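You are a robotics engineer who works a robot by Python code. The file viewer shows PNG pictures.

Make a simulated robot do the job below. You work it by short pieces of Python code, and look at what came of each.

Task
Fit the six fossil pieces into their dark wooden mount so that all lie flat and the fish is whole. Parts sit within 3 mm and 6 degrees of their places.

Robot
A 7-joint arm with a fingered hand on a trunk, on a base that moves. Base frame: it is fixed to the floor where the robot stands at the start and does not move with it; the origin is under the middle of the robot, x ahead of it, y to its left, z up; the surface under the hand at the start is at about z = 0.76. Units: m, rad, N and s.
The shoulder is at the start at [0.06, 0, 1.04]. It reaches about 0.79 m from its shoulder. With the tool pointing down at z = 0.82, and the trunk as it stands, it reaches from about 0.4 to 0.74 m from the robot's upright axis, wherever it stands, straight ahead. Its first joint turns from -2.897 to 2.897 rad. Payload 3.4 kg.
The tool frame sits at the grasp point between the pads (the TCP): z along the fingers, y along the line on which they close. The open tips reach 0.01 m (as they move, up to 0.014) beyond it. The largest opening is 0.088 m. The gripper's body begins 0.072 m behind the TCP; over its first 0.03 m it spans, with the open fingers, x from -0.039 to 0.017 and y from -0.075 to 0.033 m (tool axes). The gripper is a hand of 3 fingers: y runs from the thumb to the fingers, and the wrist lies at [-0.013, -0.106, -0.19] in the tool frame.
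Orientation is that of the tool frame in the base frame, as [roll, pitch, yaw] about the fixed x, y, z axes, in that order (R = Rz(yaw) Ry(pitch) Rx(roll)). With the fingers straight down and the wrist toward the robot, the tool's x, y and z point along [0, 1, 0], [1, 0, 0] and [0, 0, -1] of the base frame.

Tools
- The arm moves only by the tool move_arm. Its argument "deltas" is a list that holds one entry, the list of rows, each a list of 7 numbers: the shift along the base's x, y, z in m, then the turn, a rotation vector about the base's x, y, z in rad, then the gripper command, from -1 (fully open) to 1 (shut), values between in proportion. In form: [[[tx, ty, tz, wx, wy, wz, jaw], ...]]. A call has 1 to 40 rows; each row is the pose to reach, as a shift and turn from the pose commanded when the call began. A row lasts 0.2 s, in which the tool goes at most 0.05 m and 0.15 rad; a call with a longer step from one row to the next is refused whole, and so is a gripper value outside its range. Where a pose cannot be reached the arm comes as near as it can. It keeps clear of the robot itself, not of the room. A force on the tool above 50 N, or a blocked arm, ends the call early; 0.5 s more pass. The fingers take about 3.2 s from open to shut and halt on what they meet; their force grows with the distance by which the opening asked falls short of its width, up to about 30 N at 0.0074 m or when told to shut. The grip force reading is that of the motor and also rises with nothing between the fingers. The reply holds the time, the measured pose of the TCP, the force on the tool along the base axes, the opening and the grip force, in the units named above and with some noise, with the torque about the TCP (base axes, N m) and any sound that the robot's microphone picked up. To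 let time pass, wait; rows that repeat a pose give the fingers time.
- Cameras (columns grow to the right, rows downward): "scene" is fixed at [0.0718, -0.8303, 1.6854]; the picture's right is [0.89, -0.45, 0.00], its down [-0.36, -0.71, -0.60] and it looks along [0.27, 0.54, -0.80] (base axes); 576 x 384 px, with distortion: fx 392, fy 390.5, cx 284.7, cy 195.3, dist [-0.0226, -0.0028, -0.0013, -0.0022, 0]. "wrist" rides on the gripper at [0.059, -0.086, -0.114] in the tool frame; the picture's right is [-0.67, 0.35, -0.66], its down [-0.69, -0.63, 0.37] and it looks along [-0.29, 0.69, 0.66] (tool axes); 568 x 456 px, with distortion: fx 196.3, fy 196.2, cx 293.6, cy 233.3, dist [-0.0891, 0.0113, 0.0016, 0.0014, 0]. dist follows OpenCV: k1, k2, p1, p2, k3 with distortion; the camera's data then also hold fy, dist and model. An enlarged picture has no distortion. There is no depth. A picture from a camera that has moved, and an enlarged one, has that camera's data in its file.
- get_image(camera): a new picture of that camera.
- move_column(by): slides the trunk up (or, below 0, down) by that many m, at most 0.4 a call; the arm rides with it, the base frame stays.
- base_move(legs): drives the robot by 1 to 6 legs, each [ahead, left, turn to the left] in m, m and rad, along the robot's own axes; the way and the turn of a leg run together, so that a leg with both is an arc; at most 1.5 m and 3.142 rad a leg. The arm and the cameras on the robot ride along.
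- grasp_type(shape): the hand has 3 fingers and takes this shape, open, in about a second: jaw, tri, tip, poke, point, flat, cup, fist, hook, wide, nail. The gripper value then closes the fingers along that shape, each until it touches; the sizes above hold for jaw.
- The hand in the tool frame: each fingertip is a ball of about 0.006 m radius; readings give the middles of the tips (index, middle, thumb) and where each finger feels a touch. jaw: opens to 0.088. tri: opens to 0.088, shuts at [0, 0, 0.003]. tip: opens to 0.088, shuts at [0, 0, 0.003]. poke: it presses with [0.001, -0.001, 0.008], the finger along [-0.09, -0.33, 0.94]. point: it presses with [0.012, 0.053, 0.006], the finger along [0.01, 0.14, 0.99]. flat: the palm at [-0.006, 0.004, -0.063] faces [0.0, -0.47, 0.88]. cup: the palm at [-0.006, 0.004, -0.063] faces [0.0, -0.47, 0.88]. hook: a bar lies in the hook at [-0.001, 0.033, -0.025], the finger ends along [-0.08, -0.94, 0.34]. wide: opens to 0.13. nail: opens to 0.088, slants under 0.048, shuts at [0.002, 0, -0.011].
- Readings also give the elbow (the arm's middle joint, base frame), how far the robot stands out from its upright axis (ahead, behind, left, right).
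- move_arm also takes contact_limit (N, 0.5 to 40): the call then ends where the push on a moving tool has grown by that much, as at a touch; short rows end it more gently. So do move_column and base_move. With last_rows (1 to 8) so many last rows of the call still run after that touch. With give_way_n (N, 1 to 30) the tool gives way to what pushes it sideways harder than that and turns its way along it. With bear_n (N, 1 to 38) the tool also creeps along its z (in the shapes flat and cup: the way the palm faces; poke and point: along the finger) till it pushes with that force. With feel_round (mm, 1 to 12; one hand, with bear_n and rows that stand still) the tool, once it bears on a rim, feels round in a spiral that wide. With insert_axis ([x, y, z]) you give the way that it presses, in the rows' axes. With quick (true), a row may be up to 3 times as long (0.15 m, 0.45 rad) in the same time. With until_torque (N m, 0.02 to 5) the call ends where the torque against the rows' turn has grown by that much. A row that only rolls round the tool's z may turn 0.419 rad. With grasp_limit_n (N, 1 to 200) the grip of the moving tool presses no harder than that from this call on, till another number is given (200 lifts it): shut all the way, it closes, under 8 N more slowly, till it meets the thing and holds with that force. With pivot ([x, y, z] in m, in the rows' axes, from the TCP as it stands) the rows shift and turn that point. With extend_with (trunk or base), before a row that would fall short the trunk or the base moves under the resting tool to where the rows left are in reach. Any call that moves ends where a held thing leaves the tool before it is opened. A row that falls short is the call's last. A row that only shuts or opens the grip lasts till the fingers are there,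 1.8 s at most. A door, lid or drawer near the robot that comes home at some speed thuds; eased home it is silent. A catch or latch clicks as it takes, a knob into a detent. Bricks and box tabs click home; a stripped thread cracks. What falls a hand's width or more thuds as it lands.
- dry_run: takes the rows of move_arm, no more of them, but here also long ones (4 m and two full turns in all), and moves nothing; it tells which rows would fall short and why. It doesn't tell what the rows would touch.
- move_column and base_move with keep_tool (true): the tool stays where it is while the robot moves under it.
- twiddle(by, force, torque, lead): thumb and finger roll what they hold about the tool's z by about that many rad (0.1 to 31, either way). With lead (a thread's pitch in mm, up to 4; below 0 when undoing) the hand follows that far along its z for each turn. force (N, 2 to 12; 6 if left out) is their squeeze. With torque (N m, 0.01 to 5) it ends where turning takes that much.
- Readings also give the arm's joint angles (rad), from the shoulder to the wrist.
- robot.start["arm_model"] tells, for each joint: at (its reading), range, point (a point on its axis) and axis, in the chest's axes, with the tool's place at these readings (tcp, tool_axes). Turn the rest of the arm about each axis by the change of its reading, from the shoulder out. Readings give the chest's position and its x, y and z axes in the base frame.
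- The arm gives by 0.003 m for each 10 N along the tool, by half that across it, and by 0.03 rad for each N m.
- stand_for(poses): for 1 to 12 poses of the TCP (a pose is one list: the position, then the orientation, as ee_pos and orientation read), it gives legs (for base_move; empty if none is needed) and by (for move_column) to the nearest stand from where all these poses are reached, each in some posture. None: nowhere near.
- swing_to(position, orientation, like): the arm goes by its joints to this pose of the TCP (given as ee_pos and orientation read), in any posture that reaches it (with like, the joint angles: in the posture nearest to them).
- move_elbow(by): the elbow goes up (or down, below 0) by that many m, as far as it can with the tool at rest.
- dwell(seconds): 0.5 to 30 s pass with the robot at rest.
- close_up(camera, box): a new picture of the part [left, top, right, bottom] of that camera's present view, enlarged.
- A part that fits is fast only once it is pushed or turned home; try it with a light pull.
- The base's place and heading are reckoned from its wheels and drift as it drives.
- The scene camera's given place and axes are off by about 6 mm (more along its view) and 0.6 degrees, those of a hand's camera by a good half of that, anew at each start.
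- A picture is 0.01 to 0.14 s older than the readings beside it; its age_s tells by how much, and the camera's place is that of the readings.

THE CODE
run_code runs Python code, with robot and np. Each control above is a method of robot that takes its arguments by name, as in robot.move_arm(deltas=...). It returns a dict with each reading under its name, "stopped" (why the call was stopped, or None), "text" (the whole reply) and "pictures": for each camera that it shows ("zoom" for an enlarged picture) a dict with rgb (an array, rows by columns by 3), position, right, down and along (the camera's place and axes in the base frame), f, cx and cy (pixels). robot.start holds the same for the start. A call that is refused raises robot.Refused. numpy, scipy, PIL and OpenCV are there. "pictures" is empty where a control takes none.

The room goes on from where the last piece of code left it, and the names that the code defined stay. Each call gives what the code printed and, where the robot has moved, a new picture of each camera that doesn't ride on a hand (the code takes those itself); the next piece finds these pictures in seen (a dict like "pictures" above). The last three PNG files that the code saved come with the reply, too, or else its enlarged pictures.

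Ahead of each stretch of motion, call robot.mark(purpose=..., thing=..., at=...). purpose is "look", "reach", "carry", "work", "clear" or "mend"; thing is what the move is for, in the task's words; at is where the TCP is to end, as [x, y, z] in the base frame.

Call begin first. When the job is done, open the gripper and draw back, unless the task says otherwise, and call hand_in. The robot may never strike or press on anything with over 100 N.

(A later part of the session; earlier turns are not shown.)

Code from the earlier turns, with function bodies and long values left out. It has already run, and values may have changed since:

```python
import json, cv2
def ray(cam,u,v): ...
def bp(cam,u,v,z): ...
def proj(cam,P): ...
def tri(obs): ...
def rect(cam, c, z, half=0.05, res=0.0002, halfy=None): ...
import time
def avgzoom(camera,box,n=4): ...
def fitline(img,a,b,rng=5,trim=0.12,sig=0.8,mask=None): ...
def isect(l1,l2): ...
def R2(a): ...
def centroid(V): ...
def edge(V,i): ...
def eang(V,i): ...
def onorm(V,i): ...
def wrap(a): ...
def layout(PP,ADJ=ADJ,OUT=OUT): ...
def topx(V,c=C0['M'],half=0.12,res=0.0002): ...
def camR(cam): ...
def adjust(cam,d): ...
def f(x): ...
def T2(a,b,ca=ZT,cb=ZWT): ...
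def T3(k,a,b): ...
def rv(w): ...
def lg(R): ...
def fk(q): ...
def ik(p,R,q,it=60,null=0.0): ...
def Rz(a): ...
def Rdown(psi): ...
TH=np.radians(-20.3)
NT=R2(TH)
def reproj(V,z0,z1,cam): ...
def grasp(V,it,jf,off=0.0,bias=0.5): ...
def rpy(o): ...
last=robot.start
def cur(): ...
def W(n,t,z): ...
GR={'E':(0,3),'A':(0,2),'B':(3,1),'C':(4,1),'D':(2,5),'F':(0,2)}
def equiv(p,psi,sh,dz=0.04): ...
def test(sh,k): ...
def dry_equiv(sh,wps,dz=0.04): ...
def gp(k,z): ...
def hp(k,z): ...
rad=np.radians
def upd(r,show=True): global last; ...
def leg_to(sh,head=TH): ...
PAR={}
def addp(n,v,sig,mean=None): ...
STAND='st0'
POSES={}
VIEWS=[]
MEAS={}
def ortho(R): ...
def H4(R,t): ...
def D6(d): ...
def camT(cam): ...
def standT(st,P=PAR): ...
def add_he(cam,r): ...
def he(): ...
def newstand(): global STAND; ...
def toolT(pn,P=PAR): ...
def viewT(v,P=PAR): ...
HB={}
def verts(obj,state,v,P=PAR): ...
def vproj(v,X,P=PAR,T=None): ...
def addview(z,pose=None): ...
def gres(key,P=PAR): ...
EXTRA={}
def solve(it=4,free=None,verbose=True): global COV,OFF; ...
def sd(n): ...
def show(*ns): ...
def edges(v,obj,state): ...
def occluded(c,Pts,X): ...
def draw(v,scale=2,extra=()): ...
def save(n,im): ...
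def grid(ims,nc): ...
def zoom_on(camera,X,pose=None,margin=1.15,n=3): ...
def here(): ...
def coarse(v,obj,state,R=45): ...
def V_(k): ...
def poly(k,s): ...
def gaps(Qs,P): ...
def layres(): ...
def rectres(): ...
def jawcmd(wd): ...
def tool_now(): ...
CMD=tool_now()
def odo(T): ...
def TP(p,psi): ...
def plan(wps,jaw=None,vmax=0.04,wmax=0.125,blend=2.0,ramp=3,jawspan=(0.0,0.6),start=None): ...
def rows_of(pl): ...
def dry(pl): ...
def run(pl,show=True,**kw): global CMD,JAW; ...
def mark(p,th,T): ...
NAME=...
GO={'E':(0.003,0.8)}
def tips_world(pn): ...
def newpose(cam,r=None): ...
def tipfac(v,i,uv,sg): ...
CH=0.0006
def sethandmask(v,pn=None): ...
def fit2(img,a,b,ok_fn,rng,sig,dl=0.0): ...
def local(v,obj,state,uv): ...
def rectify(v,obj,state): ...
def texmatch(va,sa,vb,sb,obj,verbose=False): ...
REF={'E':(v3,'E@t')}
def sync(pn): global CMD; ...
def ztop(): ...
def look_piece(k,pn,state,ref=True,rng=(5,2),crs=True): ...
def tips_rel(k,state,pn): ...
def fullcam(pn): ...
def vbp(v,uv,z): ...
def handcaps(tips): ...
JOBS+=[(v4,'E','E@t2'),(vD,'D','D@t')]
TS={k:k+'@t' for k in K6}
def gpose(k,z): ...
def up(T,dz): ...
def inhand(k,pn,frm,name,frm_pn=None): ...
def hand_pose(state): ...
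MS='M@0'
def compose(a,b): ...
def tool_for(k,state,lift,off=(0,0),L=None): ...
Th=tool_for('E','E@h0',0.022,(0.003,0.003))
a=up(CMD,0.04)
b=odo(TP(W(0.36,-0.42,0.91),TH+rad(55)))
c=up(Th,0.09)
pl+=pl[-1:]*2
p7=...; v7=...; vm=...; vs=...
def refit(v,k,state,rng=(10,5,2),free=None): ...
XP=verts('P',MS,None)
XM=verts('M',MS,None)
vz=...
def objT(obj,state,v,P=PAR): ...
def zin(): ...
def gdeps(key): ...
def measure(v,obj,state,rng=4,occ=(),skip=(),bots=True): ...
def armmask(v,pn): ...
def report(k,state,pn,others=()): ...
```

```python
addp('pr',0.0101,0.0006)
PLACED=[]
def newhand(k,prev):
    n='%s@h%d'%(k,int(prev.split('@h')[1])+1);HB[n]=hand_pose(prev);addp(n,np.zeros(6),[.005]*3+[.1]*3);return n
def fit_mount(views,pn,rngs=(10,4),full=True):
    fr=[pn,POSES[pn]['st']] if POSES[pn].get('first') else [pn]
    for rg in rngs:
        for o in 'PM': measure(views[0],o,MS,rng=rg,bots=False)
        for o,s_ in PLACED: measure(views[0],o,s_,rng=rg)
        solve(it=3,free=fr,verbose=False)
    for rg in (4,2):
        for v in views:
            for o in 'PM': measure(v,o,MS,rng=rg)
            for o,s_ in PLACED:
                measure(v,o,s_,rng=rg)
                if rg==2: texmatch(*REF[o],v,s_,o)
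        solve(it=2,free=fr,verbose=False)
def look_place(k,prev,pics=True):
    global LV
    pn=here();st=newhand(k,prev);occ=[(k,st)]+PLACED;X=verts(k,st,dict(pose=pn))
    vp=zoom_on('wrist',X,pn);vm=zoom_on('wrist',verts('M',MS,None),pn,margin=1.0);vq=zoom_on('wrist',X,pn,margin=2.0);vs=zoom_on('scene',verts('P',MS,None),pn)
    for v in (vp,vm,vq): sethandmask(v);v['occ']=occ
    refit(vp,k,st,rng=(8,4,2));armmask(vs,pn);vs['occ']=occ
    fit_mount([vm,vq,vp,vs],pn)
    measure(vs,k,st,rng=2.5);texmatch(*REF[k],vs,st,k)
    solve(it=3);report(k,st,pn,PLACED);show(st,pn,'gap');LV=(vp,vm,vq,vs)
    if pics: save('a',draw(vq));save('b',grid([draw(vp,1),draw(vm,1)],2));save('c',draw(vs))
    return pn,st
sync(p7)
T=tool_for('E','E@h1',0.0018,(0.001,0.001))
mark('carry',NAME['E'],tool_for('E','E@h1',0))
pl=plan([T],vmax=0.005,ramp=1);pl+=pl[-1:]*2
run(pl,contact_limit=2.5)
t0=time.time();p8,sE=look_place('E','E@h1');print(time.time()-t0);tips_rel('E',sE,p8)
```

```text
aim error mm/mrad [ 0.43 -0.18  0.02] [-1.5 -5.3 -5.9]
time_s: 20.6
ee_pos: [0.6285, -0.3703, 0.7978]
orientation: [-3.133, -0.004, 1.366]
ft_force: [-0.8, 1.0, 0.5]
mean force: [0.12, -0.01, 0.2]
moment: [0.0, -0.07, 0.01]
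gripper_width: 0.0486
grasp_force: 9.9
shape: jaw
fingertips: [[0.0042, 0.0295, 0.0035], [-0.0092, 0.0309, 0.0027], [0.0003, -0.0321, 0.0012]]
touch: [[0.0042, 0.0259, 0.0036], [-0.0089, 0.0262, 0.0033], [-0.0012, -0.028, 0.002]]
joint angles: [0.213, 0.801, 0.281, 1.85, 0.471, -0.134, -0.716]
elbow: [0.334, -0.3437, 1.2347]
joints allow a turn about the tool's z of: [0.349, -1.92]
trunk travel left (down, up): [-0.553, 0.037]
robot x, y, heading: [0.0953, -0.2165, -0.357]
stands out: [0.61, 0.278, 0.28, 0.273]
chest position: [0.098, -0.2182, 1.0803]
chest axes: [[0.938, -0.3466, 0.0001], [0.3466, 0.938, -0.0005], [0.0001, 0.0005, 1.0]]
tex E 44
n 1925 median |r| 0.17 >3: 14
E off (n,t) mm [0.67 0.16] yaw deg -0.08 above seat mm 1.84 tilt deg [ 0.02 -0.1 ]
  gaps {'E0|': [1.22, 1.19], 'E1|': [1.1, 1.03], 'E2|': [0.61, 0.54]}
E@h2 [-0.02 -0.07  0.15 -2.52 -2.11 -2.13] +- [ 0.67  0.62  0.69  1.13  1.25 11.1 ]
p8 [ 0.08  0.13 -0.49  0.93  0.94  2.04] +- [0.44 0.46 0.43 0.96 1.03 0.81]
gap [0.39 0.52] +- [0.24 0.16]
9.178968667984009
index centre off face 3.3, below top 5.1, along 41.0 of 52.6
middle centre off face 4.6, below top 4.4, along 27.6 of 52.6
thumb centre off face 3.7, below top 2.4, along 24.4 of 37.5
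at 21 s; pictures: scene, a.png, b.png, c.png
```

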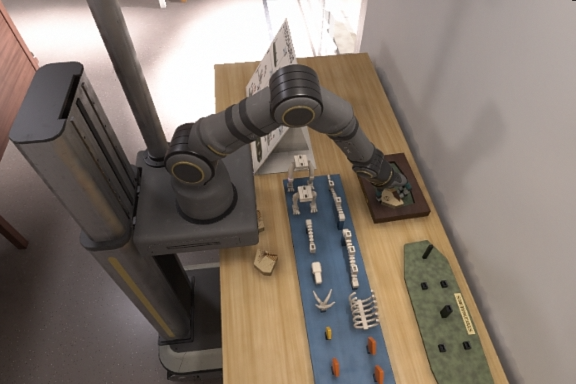

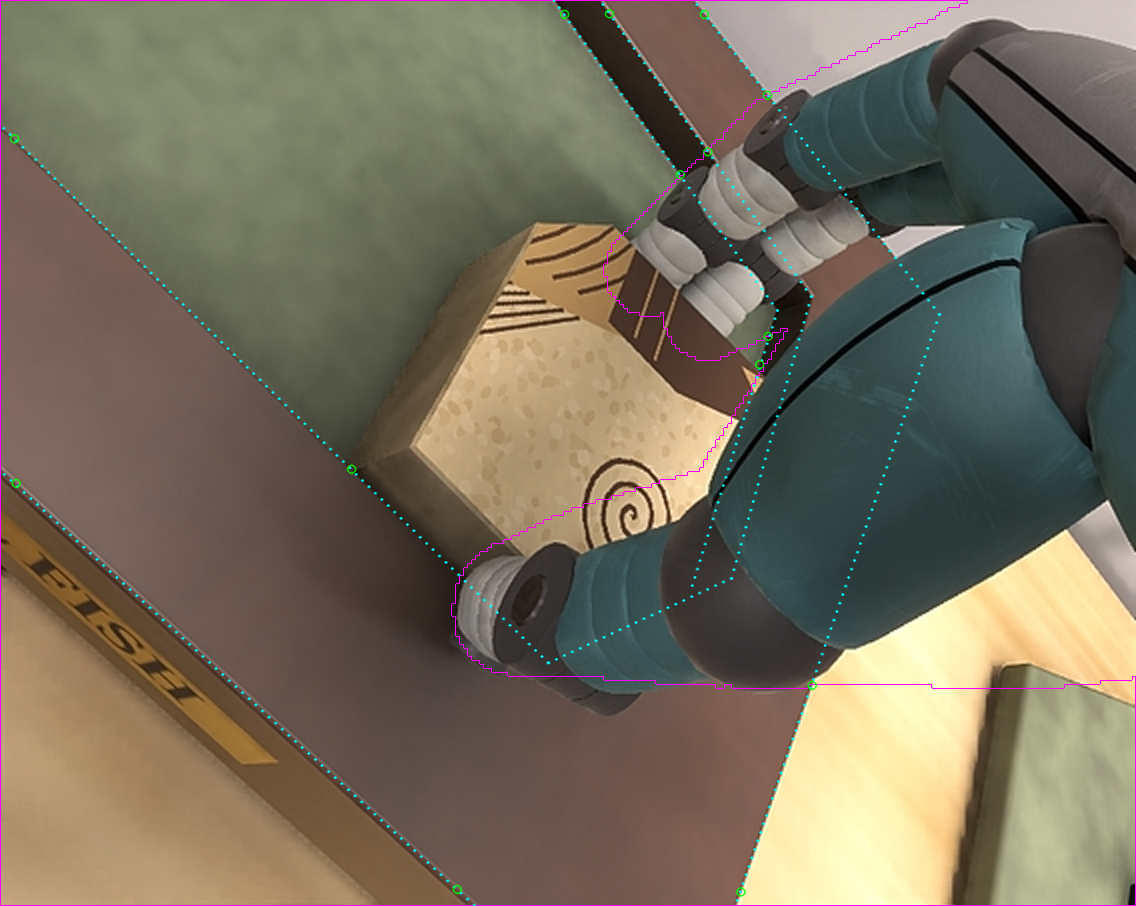

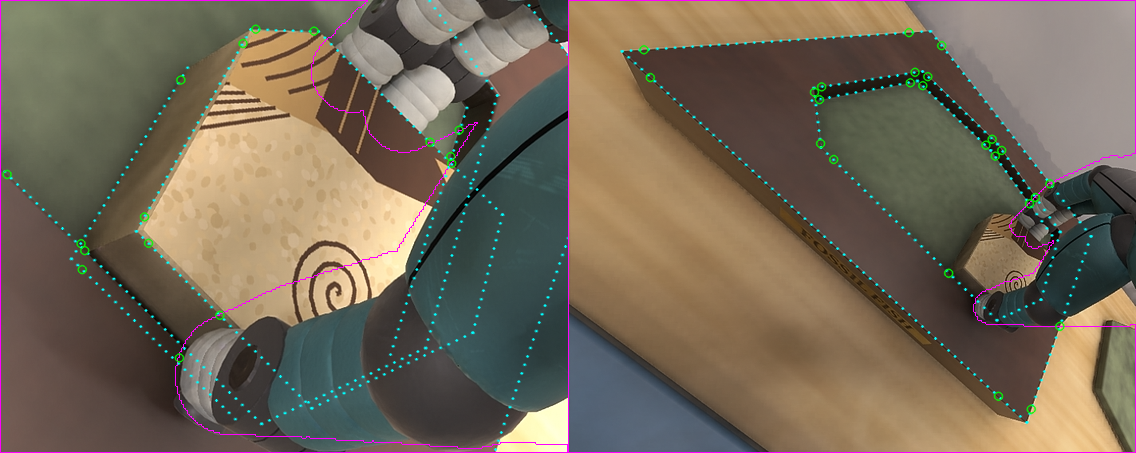

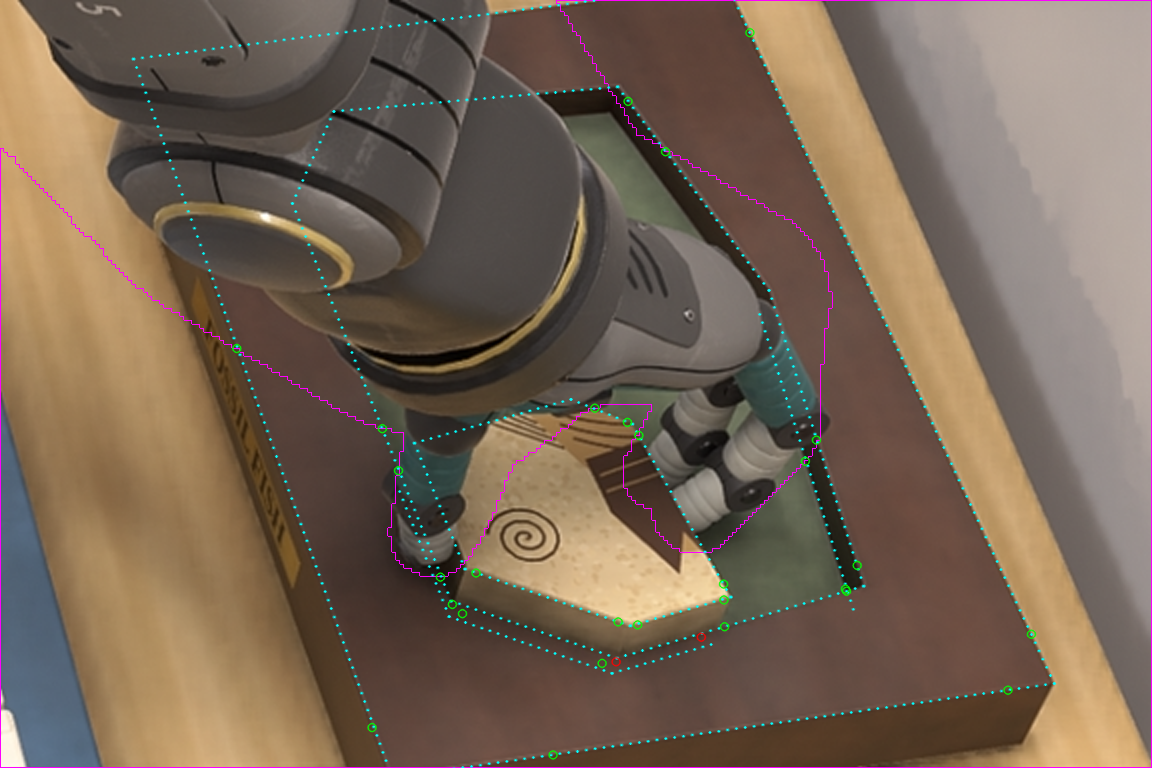

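```python
def look_place(k,prev,pics=True):
    global LV
    pn=here();st=newhand(k,prev);occ=[(k,st)]+PLACED;X=verts(k,st,dict(pose=pn))
    vp=zoom_on('wrist',X,pn);vm=zoom_on('wrist',verts('M',MS,None),pn,margin=1.0);vq=zoom_on('wrist',X,pn,margin=2.0);vs=zoom_on('scene',verts('P',MS,None),pn)
    for v in (vp,vm,vq): sethandmask(v);v['occ']=occ
    vp['nobot']=vs['nobot']=X[-1,2]<PAR['zm'][0]+0.001
    refit(vp,k,st,rng=(8,4,2));armmask(vs,pn);vs['occ']=occ
    fit_mount([vm,vq,vp,vs],pn)
    measure(vs,k,st,rng=2.5);texmatch(*REF[k],vs,st,k)
    solve(it=3);report(k,st,pn,PLACED);show(st,pn,'gap');LV=(vp,vm,vq,vs)
    if pics: save('a',draw(vq));save('b',grid([draw(vp,1),draw(vm,1)],2));save('c',draw(vs))
    return pn,st
for v in (LV[0],LV[3]): v['nobot']=True;measure(v,'E',sE,rng=2)
solve(it=2);report('E',sE,p8);sync(p8)
T=tool_for('E',sE,-0.0003,(-0.0004,-0.0003))
pl=[(up(T,0.0014),1.0),(up(T,0.0006),1.0)]+[(T,1.0)]*4
run(pl,contact_limit=2.5)
p9,sE=look_place('E',sE)
```

```text
n 1915 median |r| 0.17 >3: 12
E off (n,t) mm [0.68 0.17] yaw deg -0.07 above seat mm 1.84 tilt deg [ 0.03 -0.1 ]
  gaps {'E0|': [1.21, 1.18], 'E1|': [1.09, 1.02], 'E2|': [0.6, 0.53]}
aim error mm/mrad [-0.35 -0.71 -0.23] [4.3 1.9 0.8]
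time_s: 22.0
ee_pos: [0.6272, -0.3695, 0.7994]
orientation: [-3.133, -0.004, 1.366]
ft_force: [0.1, -1.3, -0.8]
moment: [0.01, -0.05, 0.01]
gripper_width: 0.0485
grasp_force: 9.3
shape: jaw
fingertips: [[0.0045, 0.0304, 0.0028], [-0.0089, 0.0309, 0.0027], [0.0003, -0.0321, 0.0012]]
touch: [[0.0055, 0.027, 0.0032], [-0.0087, 0.0262, 0.0023], [0.0001, -0.0278, 0.002]]
joint angles: [0.215, 0.798, 0.281, 1.855, 0.469, -0.134, -0.714]
elbow: [0.334, -0.3437, 1.2347]
joints allow a turn about the tool's z of: [0.349, -2.094]
trunk travel left (down, up): [-0.553, 0.037]
robot x, y, heading: [0.0953, -0.2165, -0.357]
stands out: [0.61, 0.278, 0.28, 0.273]
chest position: [0.0981, -0.2183, 1.0802]
chest axes: [[0.938, -0.3467, 0.0], [0.3467, 0.938, -0.0004], [0.0001, 0.0004, 1.0]]
stopped in row 4: the force on the tool changed by as much as was asked; the commanded pose now lies on the row's line, as far along as the tool got
STOPPED stopped in row 4: the force on the tool changed by as much as was asked; the commanded pose now lies on the row's line, as far along as the tool got
tex E 46
n 2183 median |r| 0.17 >3: 14
E off (n,t) mm [ 0.03 -0.02] yaw deg 0.36 above seat mm 1.88 tilt deg [ 0.19 -0.06]
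  gaps {'E0|': [0.31, 0.56], 'E1|': [0.42, 0.64], 'E2|': [0.52, 0.66]}
E@h3 [ 0.29  0.27 -0.3   0.26  2.26  3.24] +- [ 0.66  0.61  0.68  1.11  1.2  10.98]
p9 [ 0.59  0.34 -0.65  0.74  0.76  1.14] +- [0.38 0.39 0.36 0.92 1.01 0.75]
gap [0.4  0.51] +- [0.24 0.16]
at 22 s; pictures: scene, a.png, b.png, c.png
```

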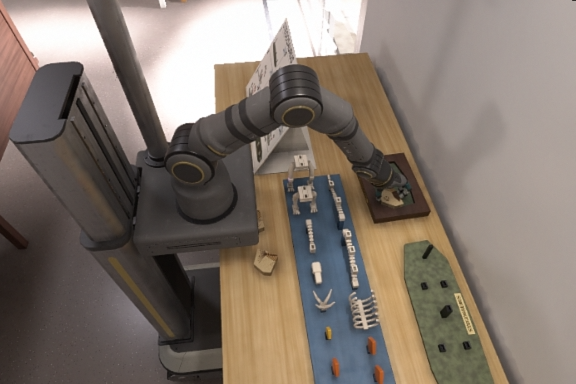

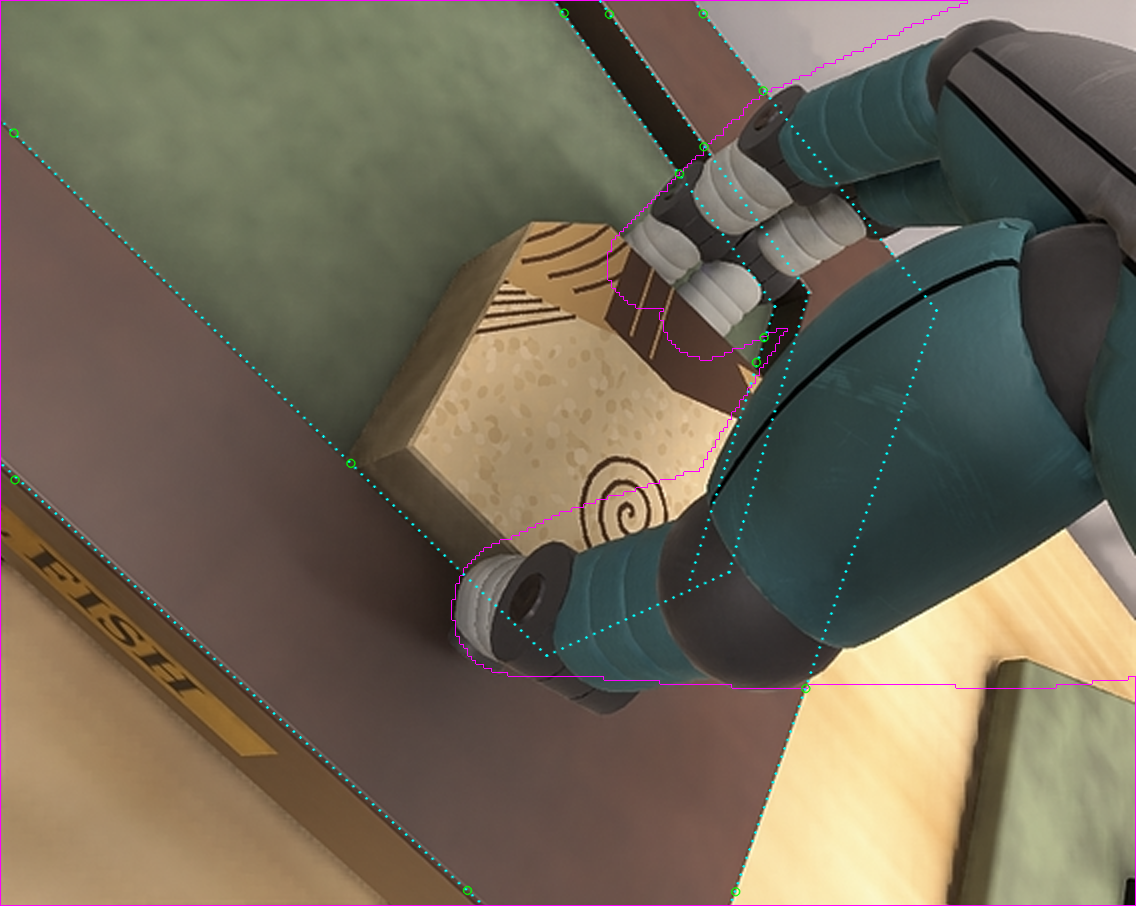

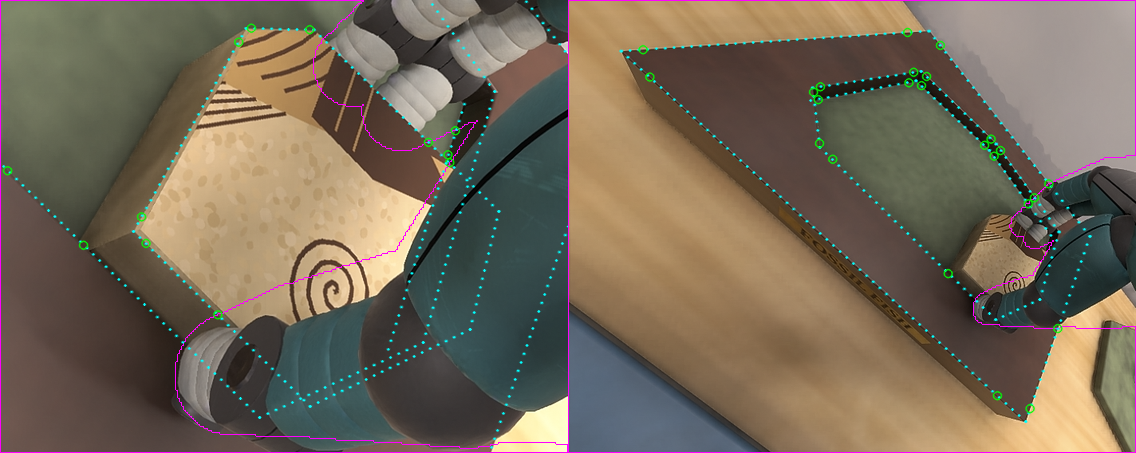

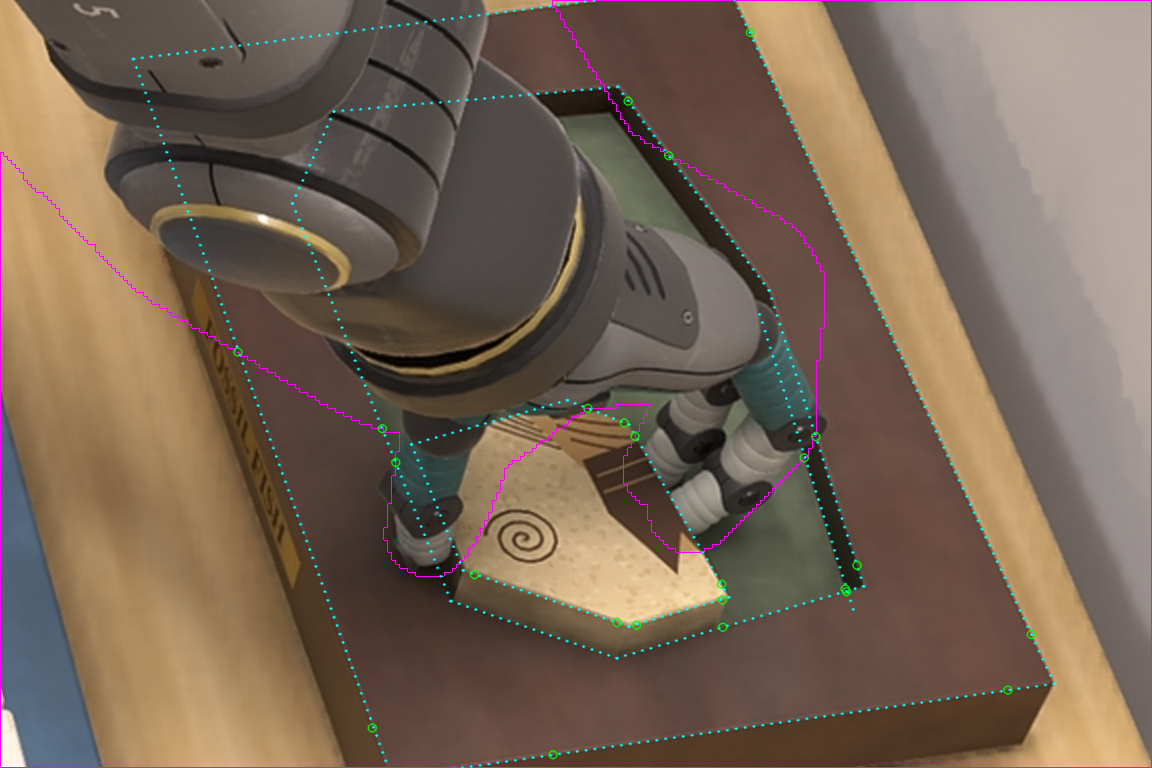

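```python
sync(p9)
T=tool_for('E',sE,0.0007,(-0.0003,-0.0004))
run([(T,1.0)]*4)
p10,sE=look_place('E',sE,pics=False);tips_rel('E',sE,p10)
```

```text
aim error mm/mrad [-0.42 -0.35  0.78] [ 0.3 -1.4 -0.6]
time_s: 22.9
ee_pos: [0.627, -0.37, 0.7989]
orientation: [3.14, 0.001, 1.355]
ft_force: [0.8, 0.7, 2.5]
mean force: [0.19, 0.11, 2.03]
moment: [-0.01, 0.04, 0.01]
gripper_width: 0.0485
grasp_force: 9.9
shape: jaw
fingertips: [[0.0045, 0.0304, 0.0028], [-0.0089, 0.0309, 0.0027], [0.0003, -0.0321, 0.0012]]
touch: [[0.0056, 0.0265, 0.0028], [-0.0091, 0.0257, 0.0034], [-0.0002, -0.0281, 0.0024]]
joint angles: [0.22, 0.799, 0.288, 1.861, 0.468, -0.155, -0.71]
elbow: [0.3335, -0.3431, 1.238]
joints allow a turn about the tool's z of: [0.349, -2.094]
trunk travel left (down, up): [-0.553, 0.037]
robot x, y, heading: [0.0953, -0.2165, -0.357]
stands out: [0.609, 0.278, 0.28, 0.273]
chest position: [0.0979, -0.2181, 1.0803]
chest axes: [[0.938, -0.3466, 0.0002], [0.3466, 0.938, -0.0005], [0.0, 0.0006, 1.0]]
tex E 46
n 2447 median |r| 0.17 >3: 17
E off (n,t) mm [-0.05 -0.32] yaw deg 0.30 above seat mm 1.78 tilt deg [-0.1  -0.11]
  gaps {'E0|': [0.33, 0.55], 'E1|': [0.2, 0.38], 'E2|': [0.23, 0.35]}
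E@h4 [ 0.05  0.11  0.3   4.19  2.69 -0.64] +- [ 0.65  0.6   0.67  1.09  1.18 10.84]
p10 [-0.13 -0.15  0.02  0.69  0.04  0.25] +- [0.35 0.35 0.32 0.9  0.99 0.71]
gap [0.41 0.5 ] +- [0.24 0.16]
index centre off face 4.1, below top 4.3, along 40.4 of 52.7
middle centre off face 4.2, below top 4.2, along 27.0 of 52.7
thumb centre off face 3.9, below top 2.6, along 24.4 of 37.5
at 23 s; pictures: scene, 277_zoom.png, 278_zoom.png, 279_zoom.png
```

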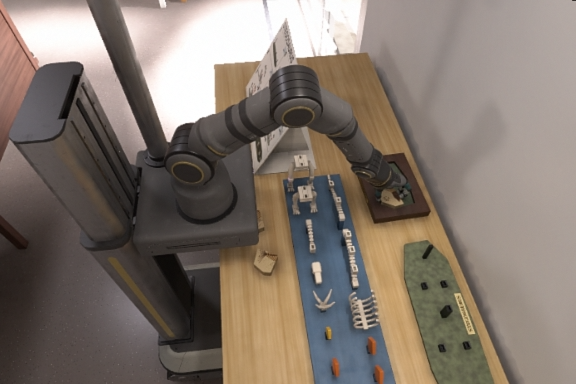

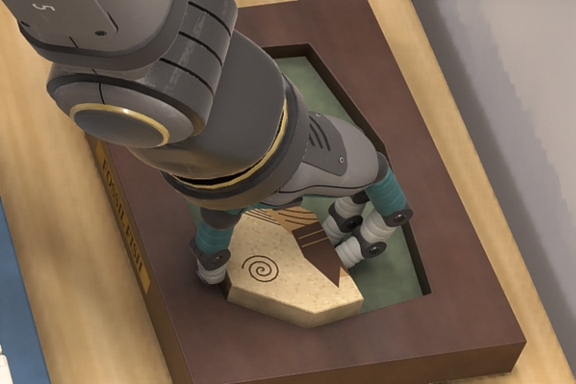

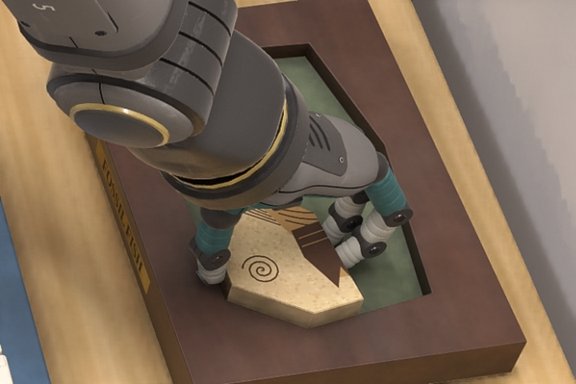

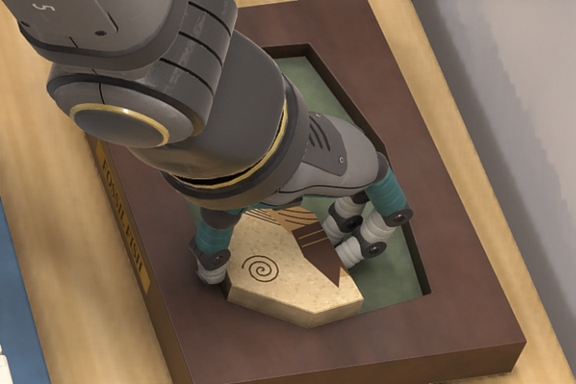

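```python
Tu=up(CMD,0.05);mark('clear',NAME['E'],Tu)
j=jawcmd(0.071)
run([(CMD,j)],show=False)
pl=plan([Tu],vmax=0.02,ramp=2);pl+=pl[-1:];run(pl)
def look_after(k,prev,pprev):
    global LV
    pn=here();st=k+'@f%s'%pn;HB[st]=objT(k,prev,dict(pose=pprev));addp(st,np.zeros(6),[.01]*3+[.2]*3);return pn,st
def look_free(k,pn,st,z=None):
    global LV
    if z is not None: HB[st][2,3]=z
    occ=[(k,st)]+PLACED;X=verts(k,st,None)
    vp=zoom_on('wrist',X,pn);vm=zoom_on('wrist',verts('M',MS,None),pn,margin=1.0);vq=zoom_on('wrist',X,pn,margin=2.0);vs=zoom_on('scene',verts('P',MS,None),pn)
    for v in (vp,vm,vq): sethandmask(v);v['occ']=occ
    armmask(vs,pn);vs['occ']=occ
    fit_mount([vm,vq,vp,vs],pn);refit(vp,k,st,rng=(12,5,2))
    measure(vs,k,st,rng=2.5);texmatch(*REF[k],vs,st,k)
    solve(it=3);report(k,st,pn,PLACED);LV=(vp,vm,vq,vs)
    save('a',draw(vp));save('b',grid([draw(vq,1),draw(vm,1)],2));save('c',draw(vs))
p11,fE=look_after('E',sE,p10);look_free('E',p11,fE);show('gap','dW')
```

```text
time_s: 25.9
ee_pos: [0.6272, -0.3702, 0.847]
orientation: [3.14, -0.001, 1.355]
ft_force: [-0.1, -0.7, 0.5]
moment: [-0.03, 0.03, -0.03]
gripper_width: 0.0699
grasp_force: 0.1
shape: jaw
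fingertips: [[0.0046, 0.0431, 0.0029], [-0.0097, 0.0409, 0.0025], [0.0001, -0.0424, 0.002]]
joint angles: [0.14, 0.639, 0.195, 1.902, 0.524, -0.037, -0.689]
elbow: [0.318, -0.319, 1.268]
joints allow a turn about the tool's z of: [2.443, -2.094]
trunk travel left (down, up): [-0.553, 0.037]
robot x, y, heading: [0.0953, -0.2165, -0.357]
stands out: [0.613, 0.278, 0.28, 0.273]
chest position: [0.098, -0.2182, 1.0802]
chest axes: [[0.938, -0.3467, 0.0001], [0.3467, 0.938, -0.0005], [0.0001, 0.0005, 1.0]]
tex E 73
n 2835 median |r| 0.16 >3: 20
E off (n,t) mm [ 0.08 -0.21] yaw deg 0.37 above seat mm 1.67 tilt deg [ 0.01 -0.07]
  gaps {'E0|': [0.41, 0.67], 'E1|': [0.3, 0.53], 'E2|': [0.32, 0.47]}
gap [0.4 0.5] +- [0.24 0.16]
dW [-2.46 -1.12 -2.69 -3.83 -1.71 -0.77] +- [0.32 0.36 0.93 1.04 0.81 1.  ]
at 26 s; pictures: scene, a.png, b.png, c.png
```

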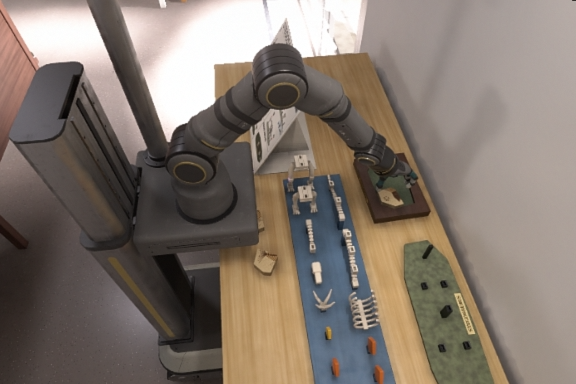

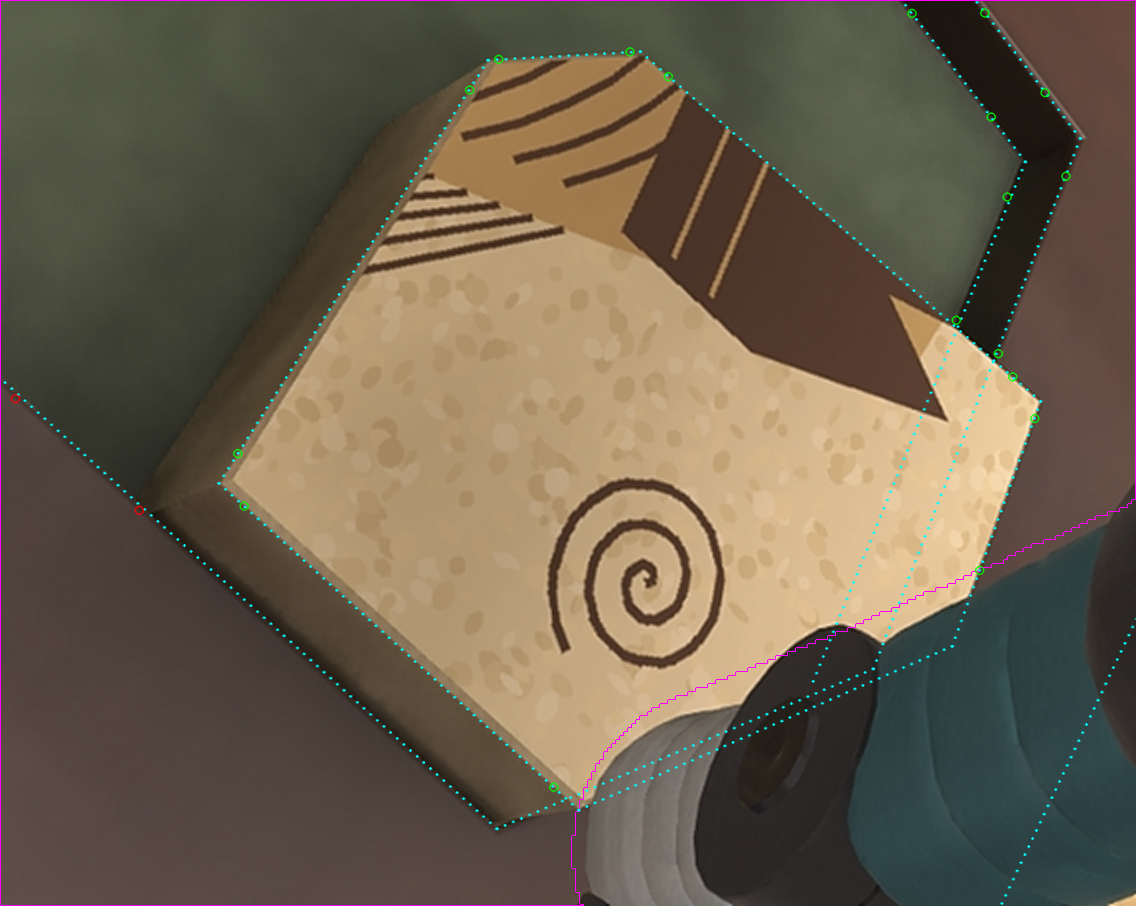

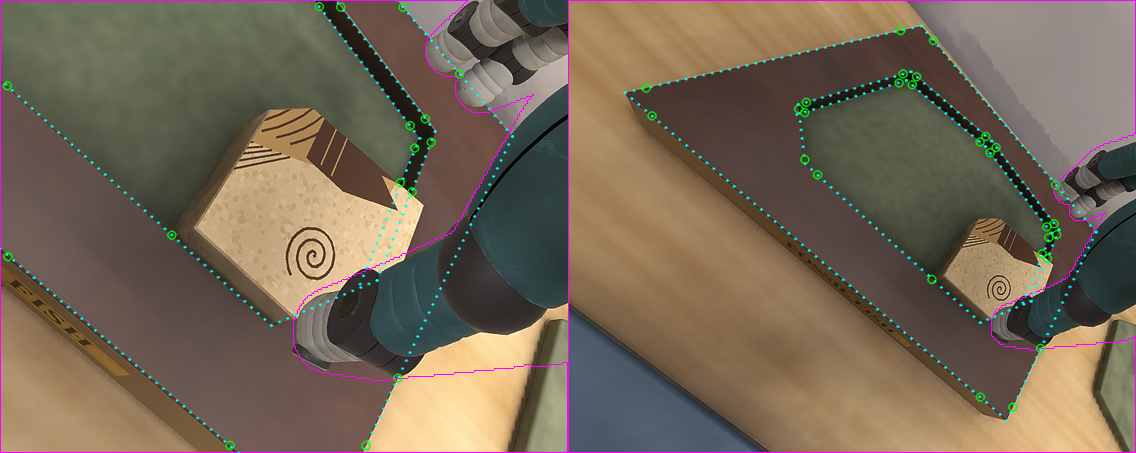

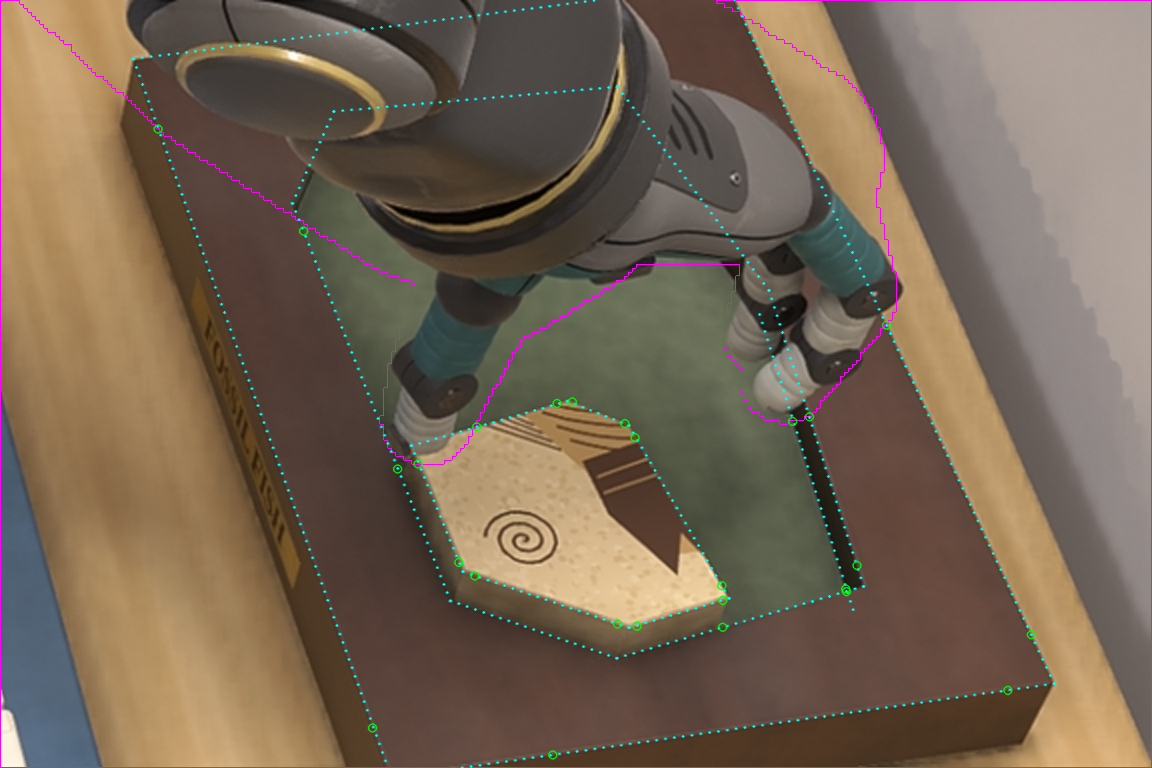

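```python
addp('pr',0.0118,0.0005)
def to_planar(k,st,name=None):
    name=name or k+'@i';T=objT(k,st,None);addp(name,[T[0,3],T[1,3],np.arctan2(T[1,0],T[0,0])],[.02,.02,.3])
    for key in [q for q in MEAS if q[2]==st]: MEAS[(key[0],k,name)]=MEAS.pop(key)
    for v in LV:
        if EXTRA.pop('tex%d_%d_%s'%(REF[k][0]['id'],v['id'],k),None): texmatch(*REF[k],v,name,k)
    PAR.pop(st);PLACED.append((k,name));solve(it=2)
to_planar('E',fE);show('pr','gap')
def obstacles():
    O={};g=np.mgrid[0:1:30j,0:1:44j].reshape(2,-1).T
    O['sign']=np.r_[np.c_[0.355+0.15*g[:,0],0.017+0.43*g[:,1],0.76+0.267*g[:,0]],np.c_[0.547-0.07*g[:,0],0.02+0.42*g[:,1],0.76+0.2*g[:,0]]]
    g=np.mgrid[0:1:8j,0:1:8j].reshape(2,-1).T
    O['hip1']=np.c_[0.445+0.07*g[:,0],-0.085+0.06*g[:,1],np.full(64,0.897)];O['hip2']=np.c_[0.45+0.07*g[:,0],-0.16+0.06*g[:,1],np.full(64,0.862)]
    g=np.mgrid[0:1:16j,0:1:60j].reshape(2,-1).T
    O['kit']=np.c_[0.45+0.15*g[:,0],-0.72+0.7*g[:,1],np.full(len(g),0.845)]
    O['post']=np.array([[0.75,-0.28,0.84]]);O['wall']=np.c_[np.full(len(g),0.865),-0.5+g[:,1],0.76+0.5*g[:,0]]
    return {k:np.c_[v[:,:2]@NT.T,v[:,2]] for k,v in O.items()}
OBS=obstacles()
def segd(P,a,b):
    t=np.clip((P-a)@(b-a)/max(1e-12,(b-a)@(b-a)),0,1);return np.linalg.norm(P-a-t[:,None]*(b-a),axis=1).min()
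def clear(pl,held=False,verbose=False):
    q=np.array(last['joint angles']);Ch=H4(ortho(np.array(last['chest axes']).T),last['chest position']);S=standT(STAND);best={}
    for n,(T,j) in enumerate(pl):
        Tc=np.linalg.inv(Ch)@T;q,e=ik(Tc[:3,3],Tc[:3,:3],q,it=25,null=0.01);_,_,pts,_=fk(q);A=S@Ch;pts=pts@A[:3,:3].T+A[:3,3];Tw=S@T;w=lambda x:Tw[:3,:3]@np.array(x)+Tw[:3,3]
        C={'upper':(pts[1],pts[3],.06),'fore':(pts[3],pts[5],.06),'wrist':(pts[5],pts[6],.05),'palm':(pts[6],w([-.01,.02,-.075]),.03),'cam':(w([.059,-.086,-.114]),w([.06,-.1,-.14]),.03),'fing':(w([0,.045,-.03]),w([0,.04,-.01]),.022),'thumb':(w([0,-.04,-.06]),w([0,-.04,0]),.014)}
        if held: C['piece']=(w([-.03,0,.008]),w([.03,0,.008]),.02);C['piece2']=(w([0,-.03,.008]),w([0,.03,.008]),.02)
        for o,P in OBS.items():
            for c,(a,b,r) in C.items():
                d=segd(P,a,b)-r
                if d<best.get(o,(9,))[0]: best[o]=(round(float(d),3),c,n)
        if verbose or e>1e-3: print(n,q.round(2),round(e,4))
    print(best,'end q',q.round(2))
sync(p11)
GO['A']=(-0.003,0.8)
T,wd=gpose('A',0.83);print(wd)
wps=[odo(TP(W(0.65,-0.05,1.07),TH+rad(28))),odo(TP(W(0.5,0.10,1.10),TH+rad(55))),odo(TP(W(0.33,0.22,1.04),TH+rad(82))),up(T,0.06),T]
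pl=plan(wps,jaw=jawcmd(wd+0.016),vmax=0.042,blend=3);pl+=pl[-1:]*2
clear(pl);dry(pl)
vs=zoom_on('scene',verts('A','A@t',None));MEAS[(vs['id'],'A','A@t')]={};save('a',draw(vs,1))
```

```text
n 2833 median |r| 0.17 >3: 20
pr [11.74] +- [0.07]
gap [0.43 0.49] +- [0.24 0.16]
aim error mm/mrad [-0.   -0.92 -0.87] [-2.7 -4.6 -2.1]
0.055210161164316526
{'sign': (0.051, 'fing', 13), 'hip1': (0.101, 'cam', 0), 'hip2': (0.12, 'cam', 0), 'kit': (0.065, 'thumb', 1), 'post': (0.132, 'fing', 0), 'wall': (0.08, 'fing', 0)} end q [-0.86  0.56  0.49  2.23  0.27 -0.24 -0.61]
27 rows: every row is in reach
at 26 s; pictures: scene, a.png
```

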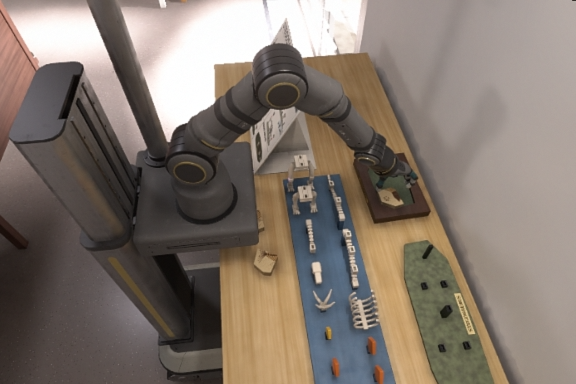

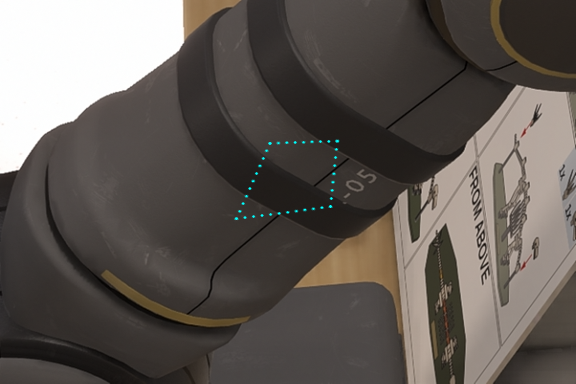

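```python
mark('reach',NAME['A'],gpose('A',0.78)[0]);run(pl)
p12=here();va=look_piece('A',p12,'A@t');REF['A']=(va,'A@t')
def link(k):
    for j in JOBS:
        if j[1]==k and j[0] is not REF[k][0]: print(texmatch(*REF[k],j[0],j[2],k),end=' ')
    solve(it=2)
link('A');show(p12,'st1','gap','dW');tips_rel('A','A@t',p12)
save('a',draw(va));save('w',POSES[p12]['full']['rgb'])
```

```text
time_s: 32.0
ee_pos: [0.3582, 0.1226, 0.831]
orientation: [-3.136, -0.001, 2.741]
ft_force: [0.0, 0.9, -0.2]
mean force: [-0.07, -0.37, -0.13]
moment: [0.0, 0.01, -0.02]
gripper_width: 0.0699
grasp_force: 0.0
shape: jaw
fingertips: [[0.0046, 0.0431, 0.0029], [-0.0097, 0.0409, 0.0025], [0.0001, -0.0424, 0.002]]
joint angles: [-0.923, 0.548, 0.419, 2.224, 0.15, -0.213, -0.463]
elbow: [0.278, -0.1372, 1.2874]
joints allow a turn about the tool's z of: [6.109, -3.491]
trunk travel left (down, up): [-0.553, 0.037]
robot x, y, heading: [0.0953, -0.2165, -0.357]
stands out: [0.268, 0.278, 0.471, 0.273]
chest position: [0.0974, -0.2163, 1.0811]
chest axes: [[0.938, -0.3467, 0.0007], [0.3467, 0.938, -0.0011], [-0.0002, 0.0013, 1.0]]
coarse [  1. -10.]
63 64 n 3097 median |r| 0.16 >3: 20
p12 [-0.21  0.58  0.3  -0.59 -0.79  0.28] +- [0.47 0.56 0.42 1.13 1.15 0.96]
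st1 [ 3.36 -5.74 -4.  ] +- [0.84 0.86 1.56]
gap [0.43 0.47] +- [0.21 0.15]
dW [-2.45 -1.11 -3.42 -3.54 -2.04 -1.25] +- [0.31 0.31 0.66 0.81 0.71 0.76]
index centre off face 18.8, below top -45.4, along 26.1 of 38.0
middle centre off face 17.0, below top -45.8, along 11.8 of 38.0
thumb centre off face 11.4, below top -46.8, along 33.4 of 51.8
at 32 s; pictures: scene, a.png, w.png
```

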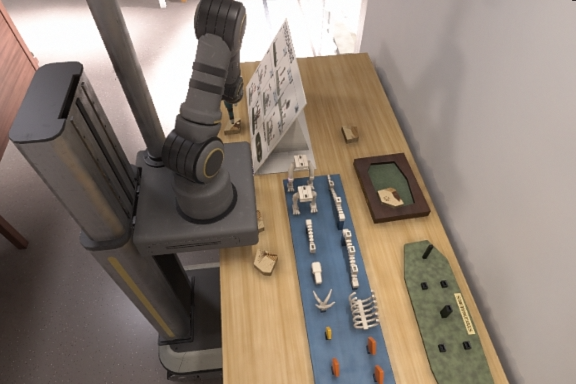

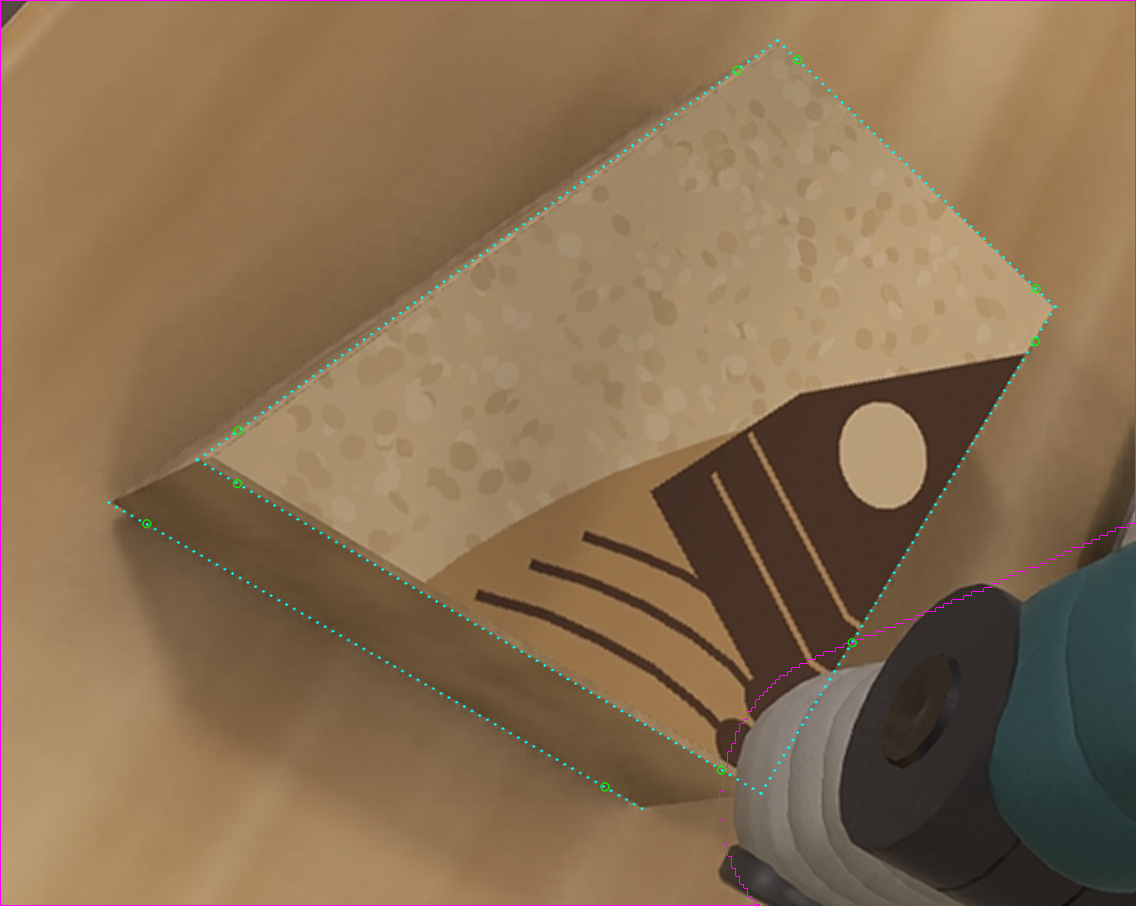

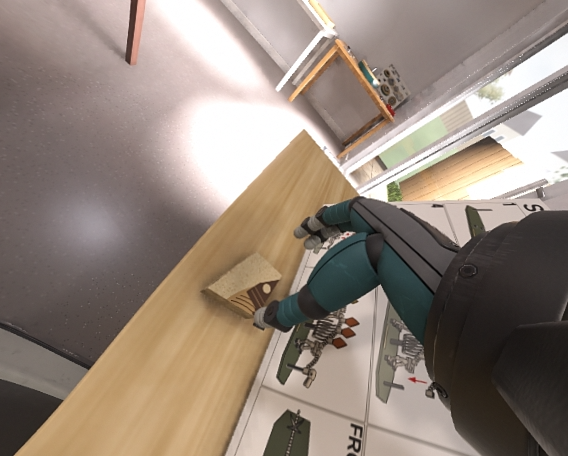

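```python
def tips_ok(k,state,pn):
    T=np.linalg.inv(objT(k,state,dict(pose=pn)));p=tips_world(pn)@T[:3,:3].T+T[:3,3];V=V_(k)
    d=[(q[:2]-V[e])@onorm(V,e) for q,e in zip(p,(GR[k][1],GR[k][1],GR[k][0]))]
    return abs((d[0]+d[1])/2-d[2])<0.004 and 0.003<np.mean(CH-p[:,2])<0.0065
def descend(k,ppre,depth=0.002):
    sync(ppre);T,wd=gpose(k,ztop()-depth)
    pl=plan([up(T,0.02),T],vmax=0.02,blend=1.0,ramp=2);pl+=pl[-1:]*2
    mark('reach',NAME[k],T);run(pl,show=False)
    pn=here();v=zoom_on('wrist',verts(k,TS[k],None),pn);sethandmask(v)
    for rg in (12,5,2): measure(v,k,TS[k],rng=rg);solve(it=3,free=[pn],verbose=False)
    for _ in range(2): n=texmatch(*REF[k],v,TS[k],k);solve(it=2,free=[pn],verbose=False)
    print('tex',n);tips_rel(k,TS[k],pn);save('a',draw(v,1.5))
    return pn,n>15 and tips_ok(k,TS[k],pn)
def grip(k,pn,force=10):
    run([(CMD,1.0)]*2,grasp_limit_n=force)
    p=here();st=k+'@h0';inhand(k,p,TS[k],st,pn);v=zoom_on('wrist',verts(k,st,dict(pose=p)),p);sethandmask(v);refit(v,k,st,rng=(12,5,2));show(st);tips_rel(k,st,p);save('b',draw(v,1.5));return p,st
p13,ok=descend('A',p12)
if ok: p14,sA=grip('A',p13)
```

```text
aim error mm/mrad [ 1.6   3.32 -0.45] [-5.   1.4  1.2]
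tex 62
index centre off face 13.7, below top 4.1, along 26.3 of 38.0
middle centre off face 11.9, below top 3.7, along 12.0 of 38.0
thumb centre off face 16.4, below top 3.4, along 32.5 of 51.8
time_s: 35.0
ee_pos: [0.3556, 0.118, 0.7794]
orientation: [3.141, 0.001, 2.74]
ft_force: [-0.2, 0.1, 0.3]
mean force: [-0.03, 0.03, 0.03]
moment: [-0.02, 0.03, -0.06]
gripper_width: 0.0501
grasp_force: 10.3
shape: jaw
fingertips: [[0.0054, 0.0317, 0.0034], [-0.0105, 0.0315, 0.0032], [0.0003, -0.0316, 0.0029]]
touch: [[0.0048, 0.0271, 0.0031], [-0.0105, 0.0273, 0.0027], [-0.0003, -0.0277, 0.0028]]
joint angles: [-0.93, 0.733, 0.394, 2.192, 0.101, -0.363, -0.482]
elbow: [0.3119, -0.1203, 1.2529]
joints allow a turn about the tool's z of: [6.109, -3.491]
trunk travel left (down, up): [-0.553, 0.037]
robot x, y, heading: [0.0953, -0.2165, -0.357]
stands out: [0.268, 0.278, 0.462, 0.273]
chest position: [0.0975, -0.2162, 1.081]
chest axes: [[0.938, -0.3467, 0.0006], [0.3467, 0.938, -0.0012], [-0.0002, 0.0014, 1.0]]
tex A 45
A@h0 [ 0.26  2.46 -0.07  0.89 -0.94 -3.75] +- [0.07 0.08 0.12 1.4  1.26 0.53]
index centre off face 4.7, below top 4.5, along 27.1 of 38.0
middle centre off face 5.0, below top 4.3, along 11.2 of 38.0
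thumb centre off face 3.2, below top 4.2, along 33.7 of 51.8
at 35 s; pictures: scene, a.png, b.png
```

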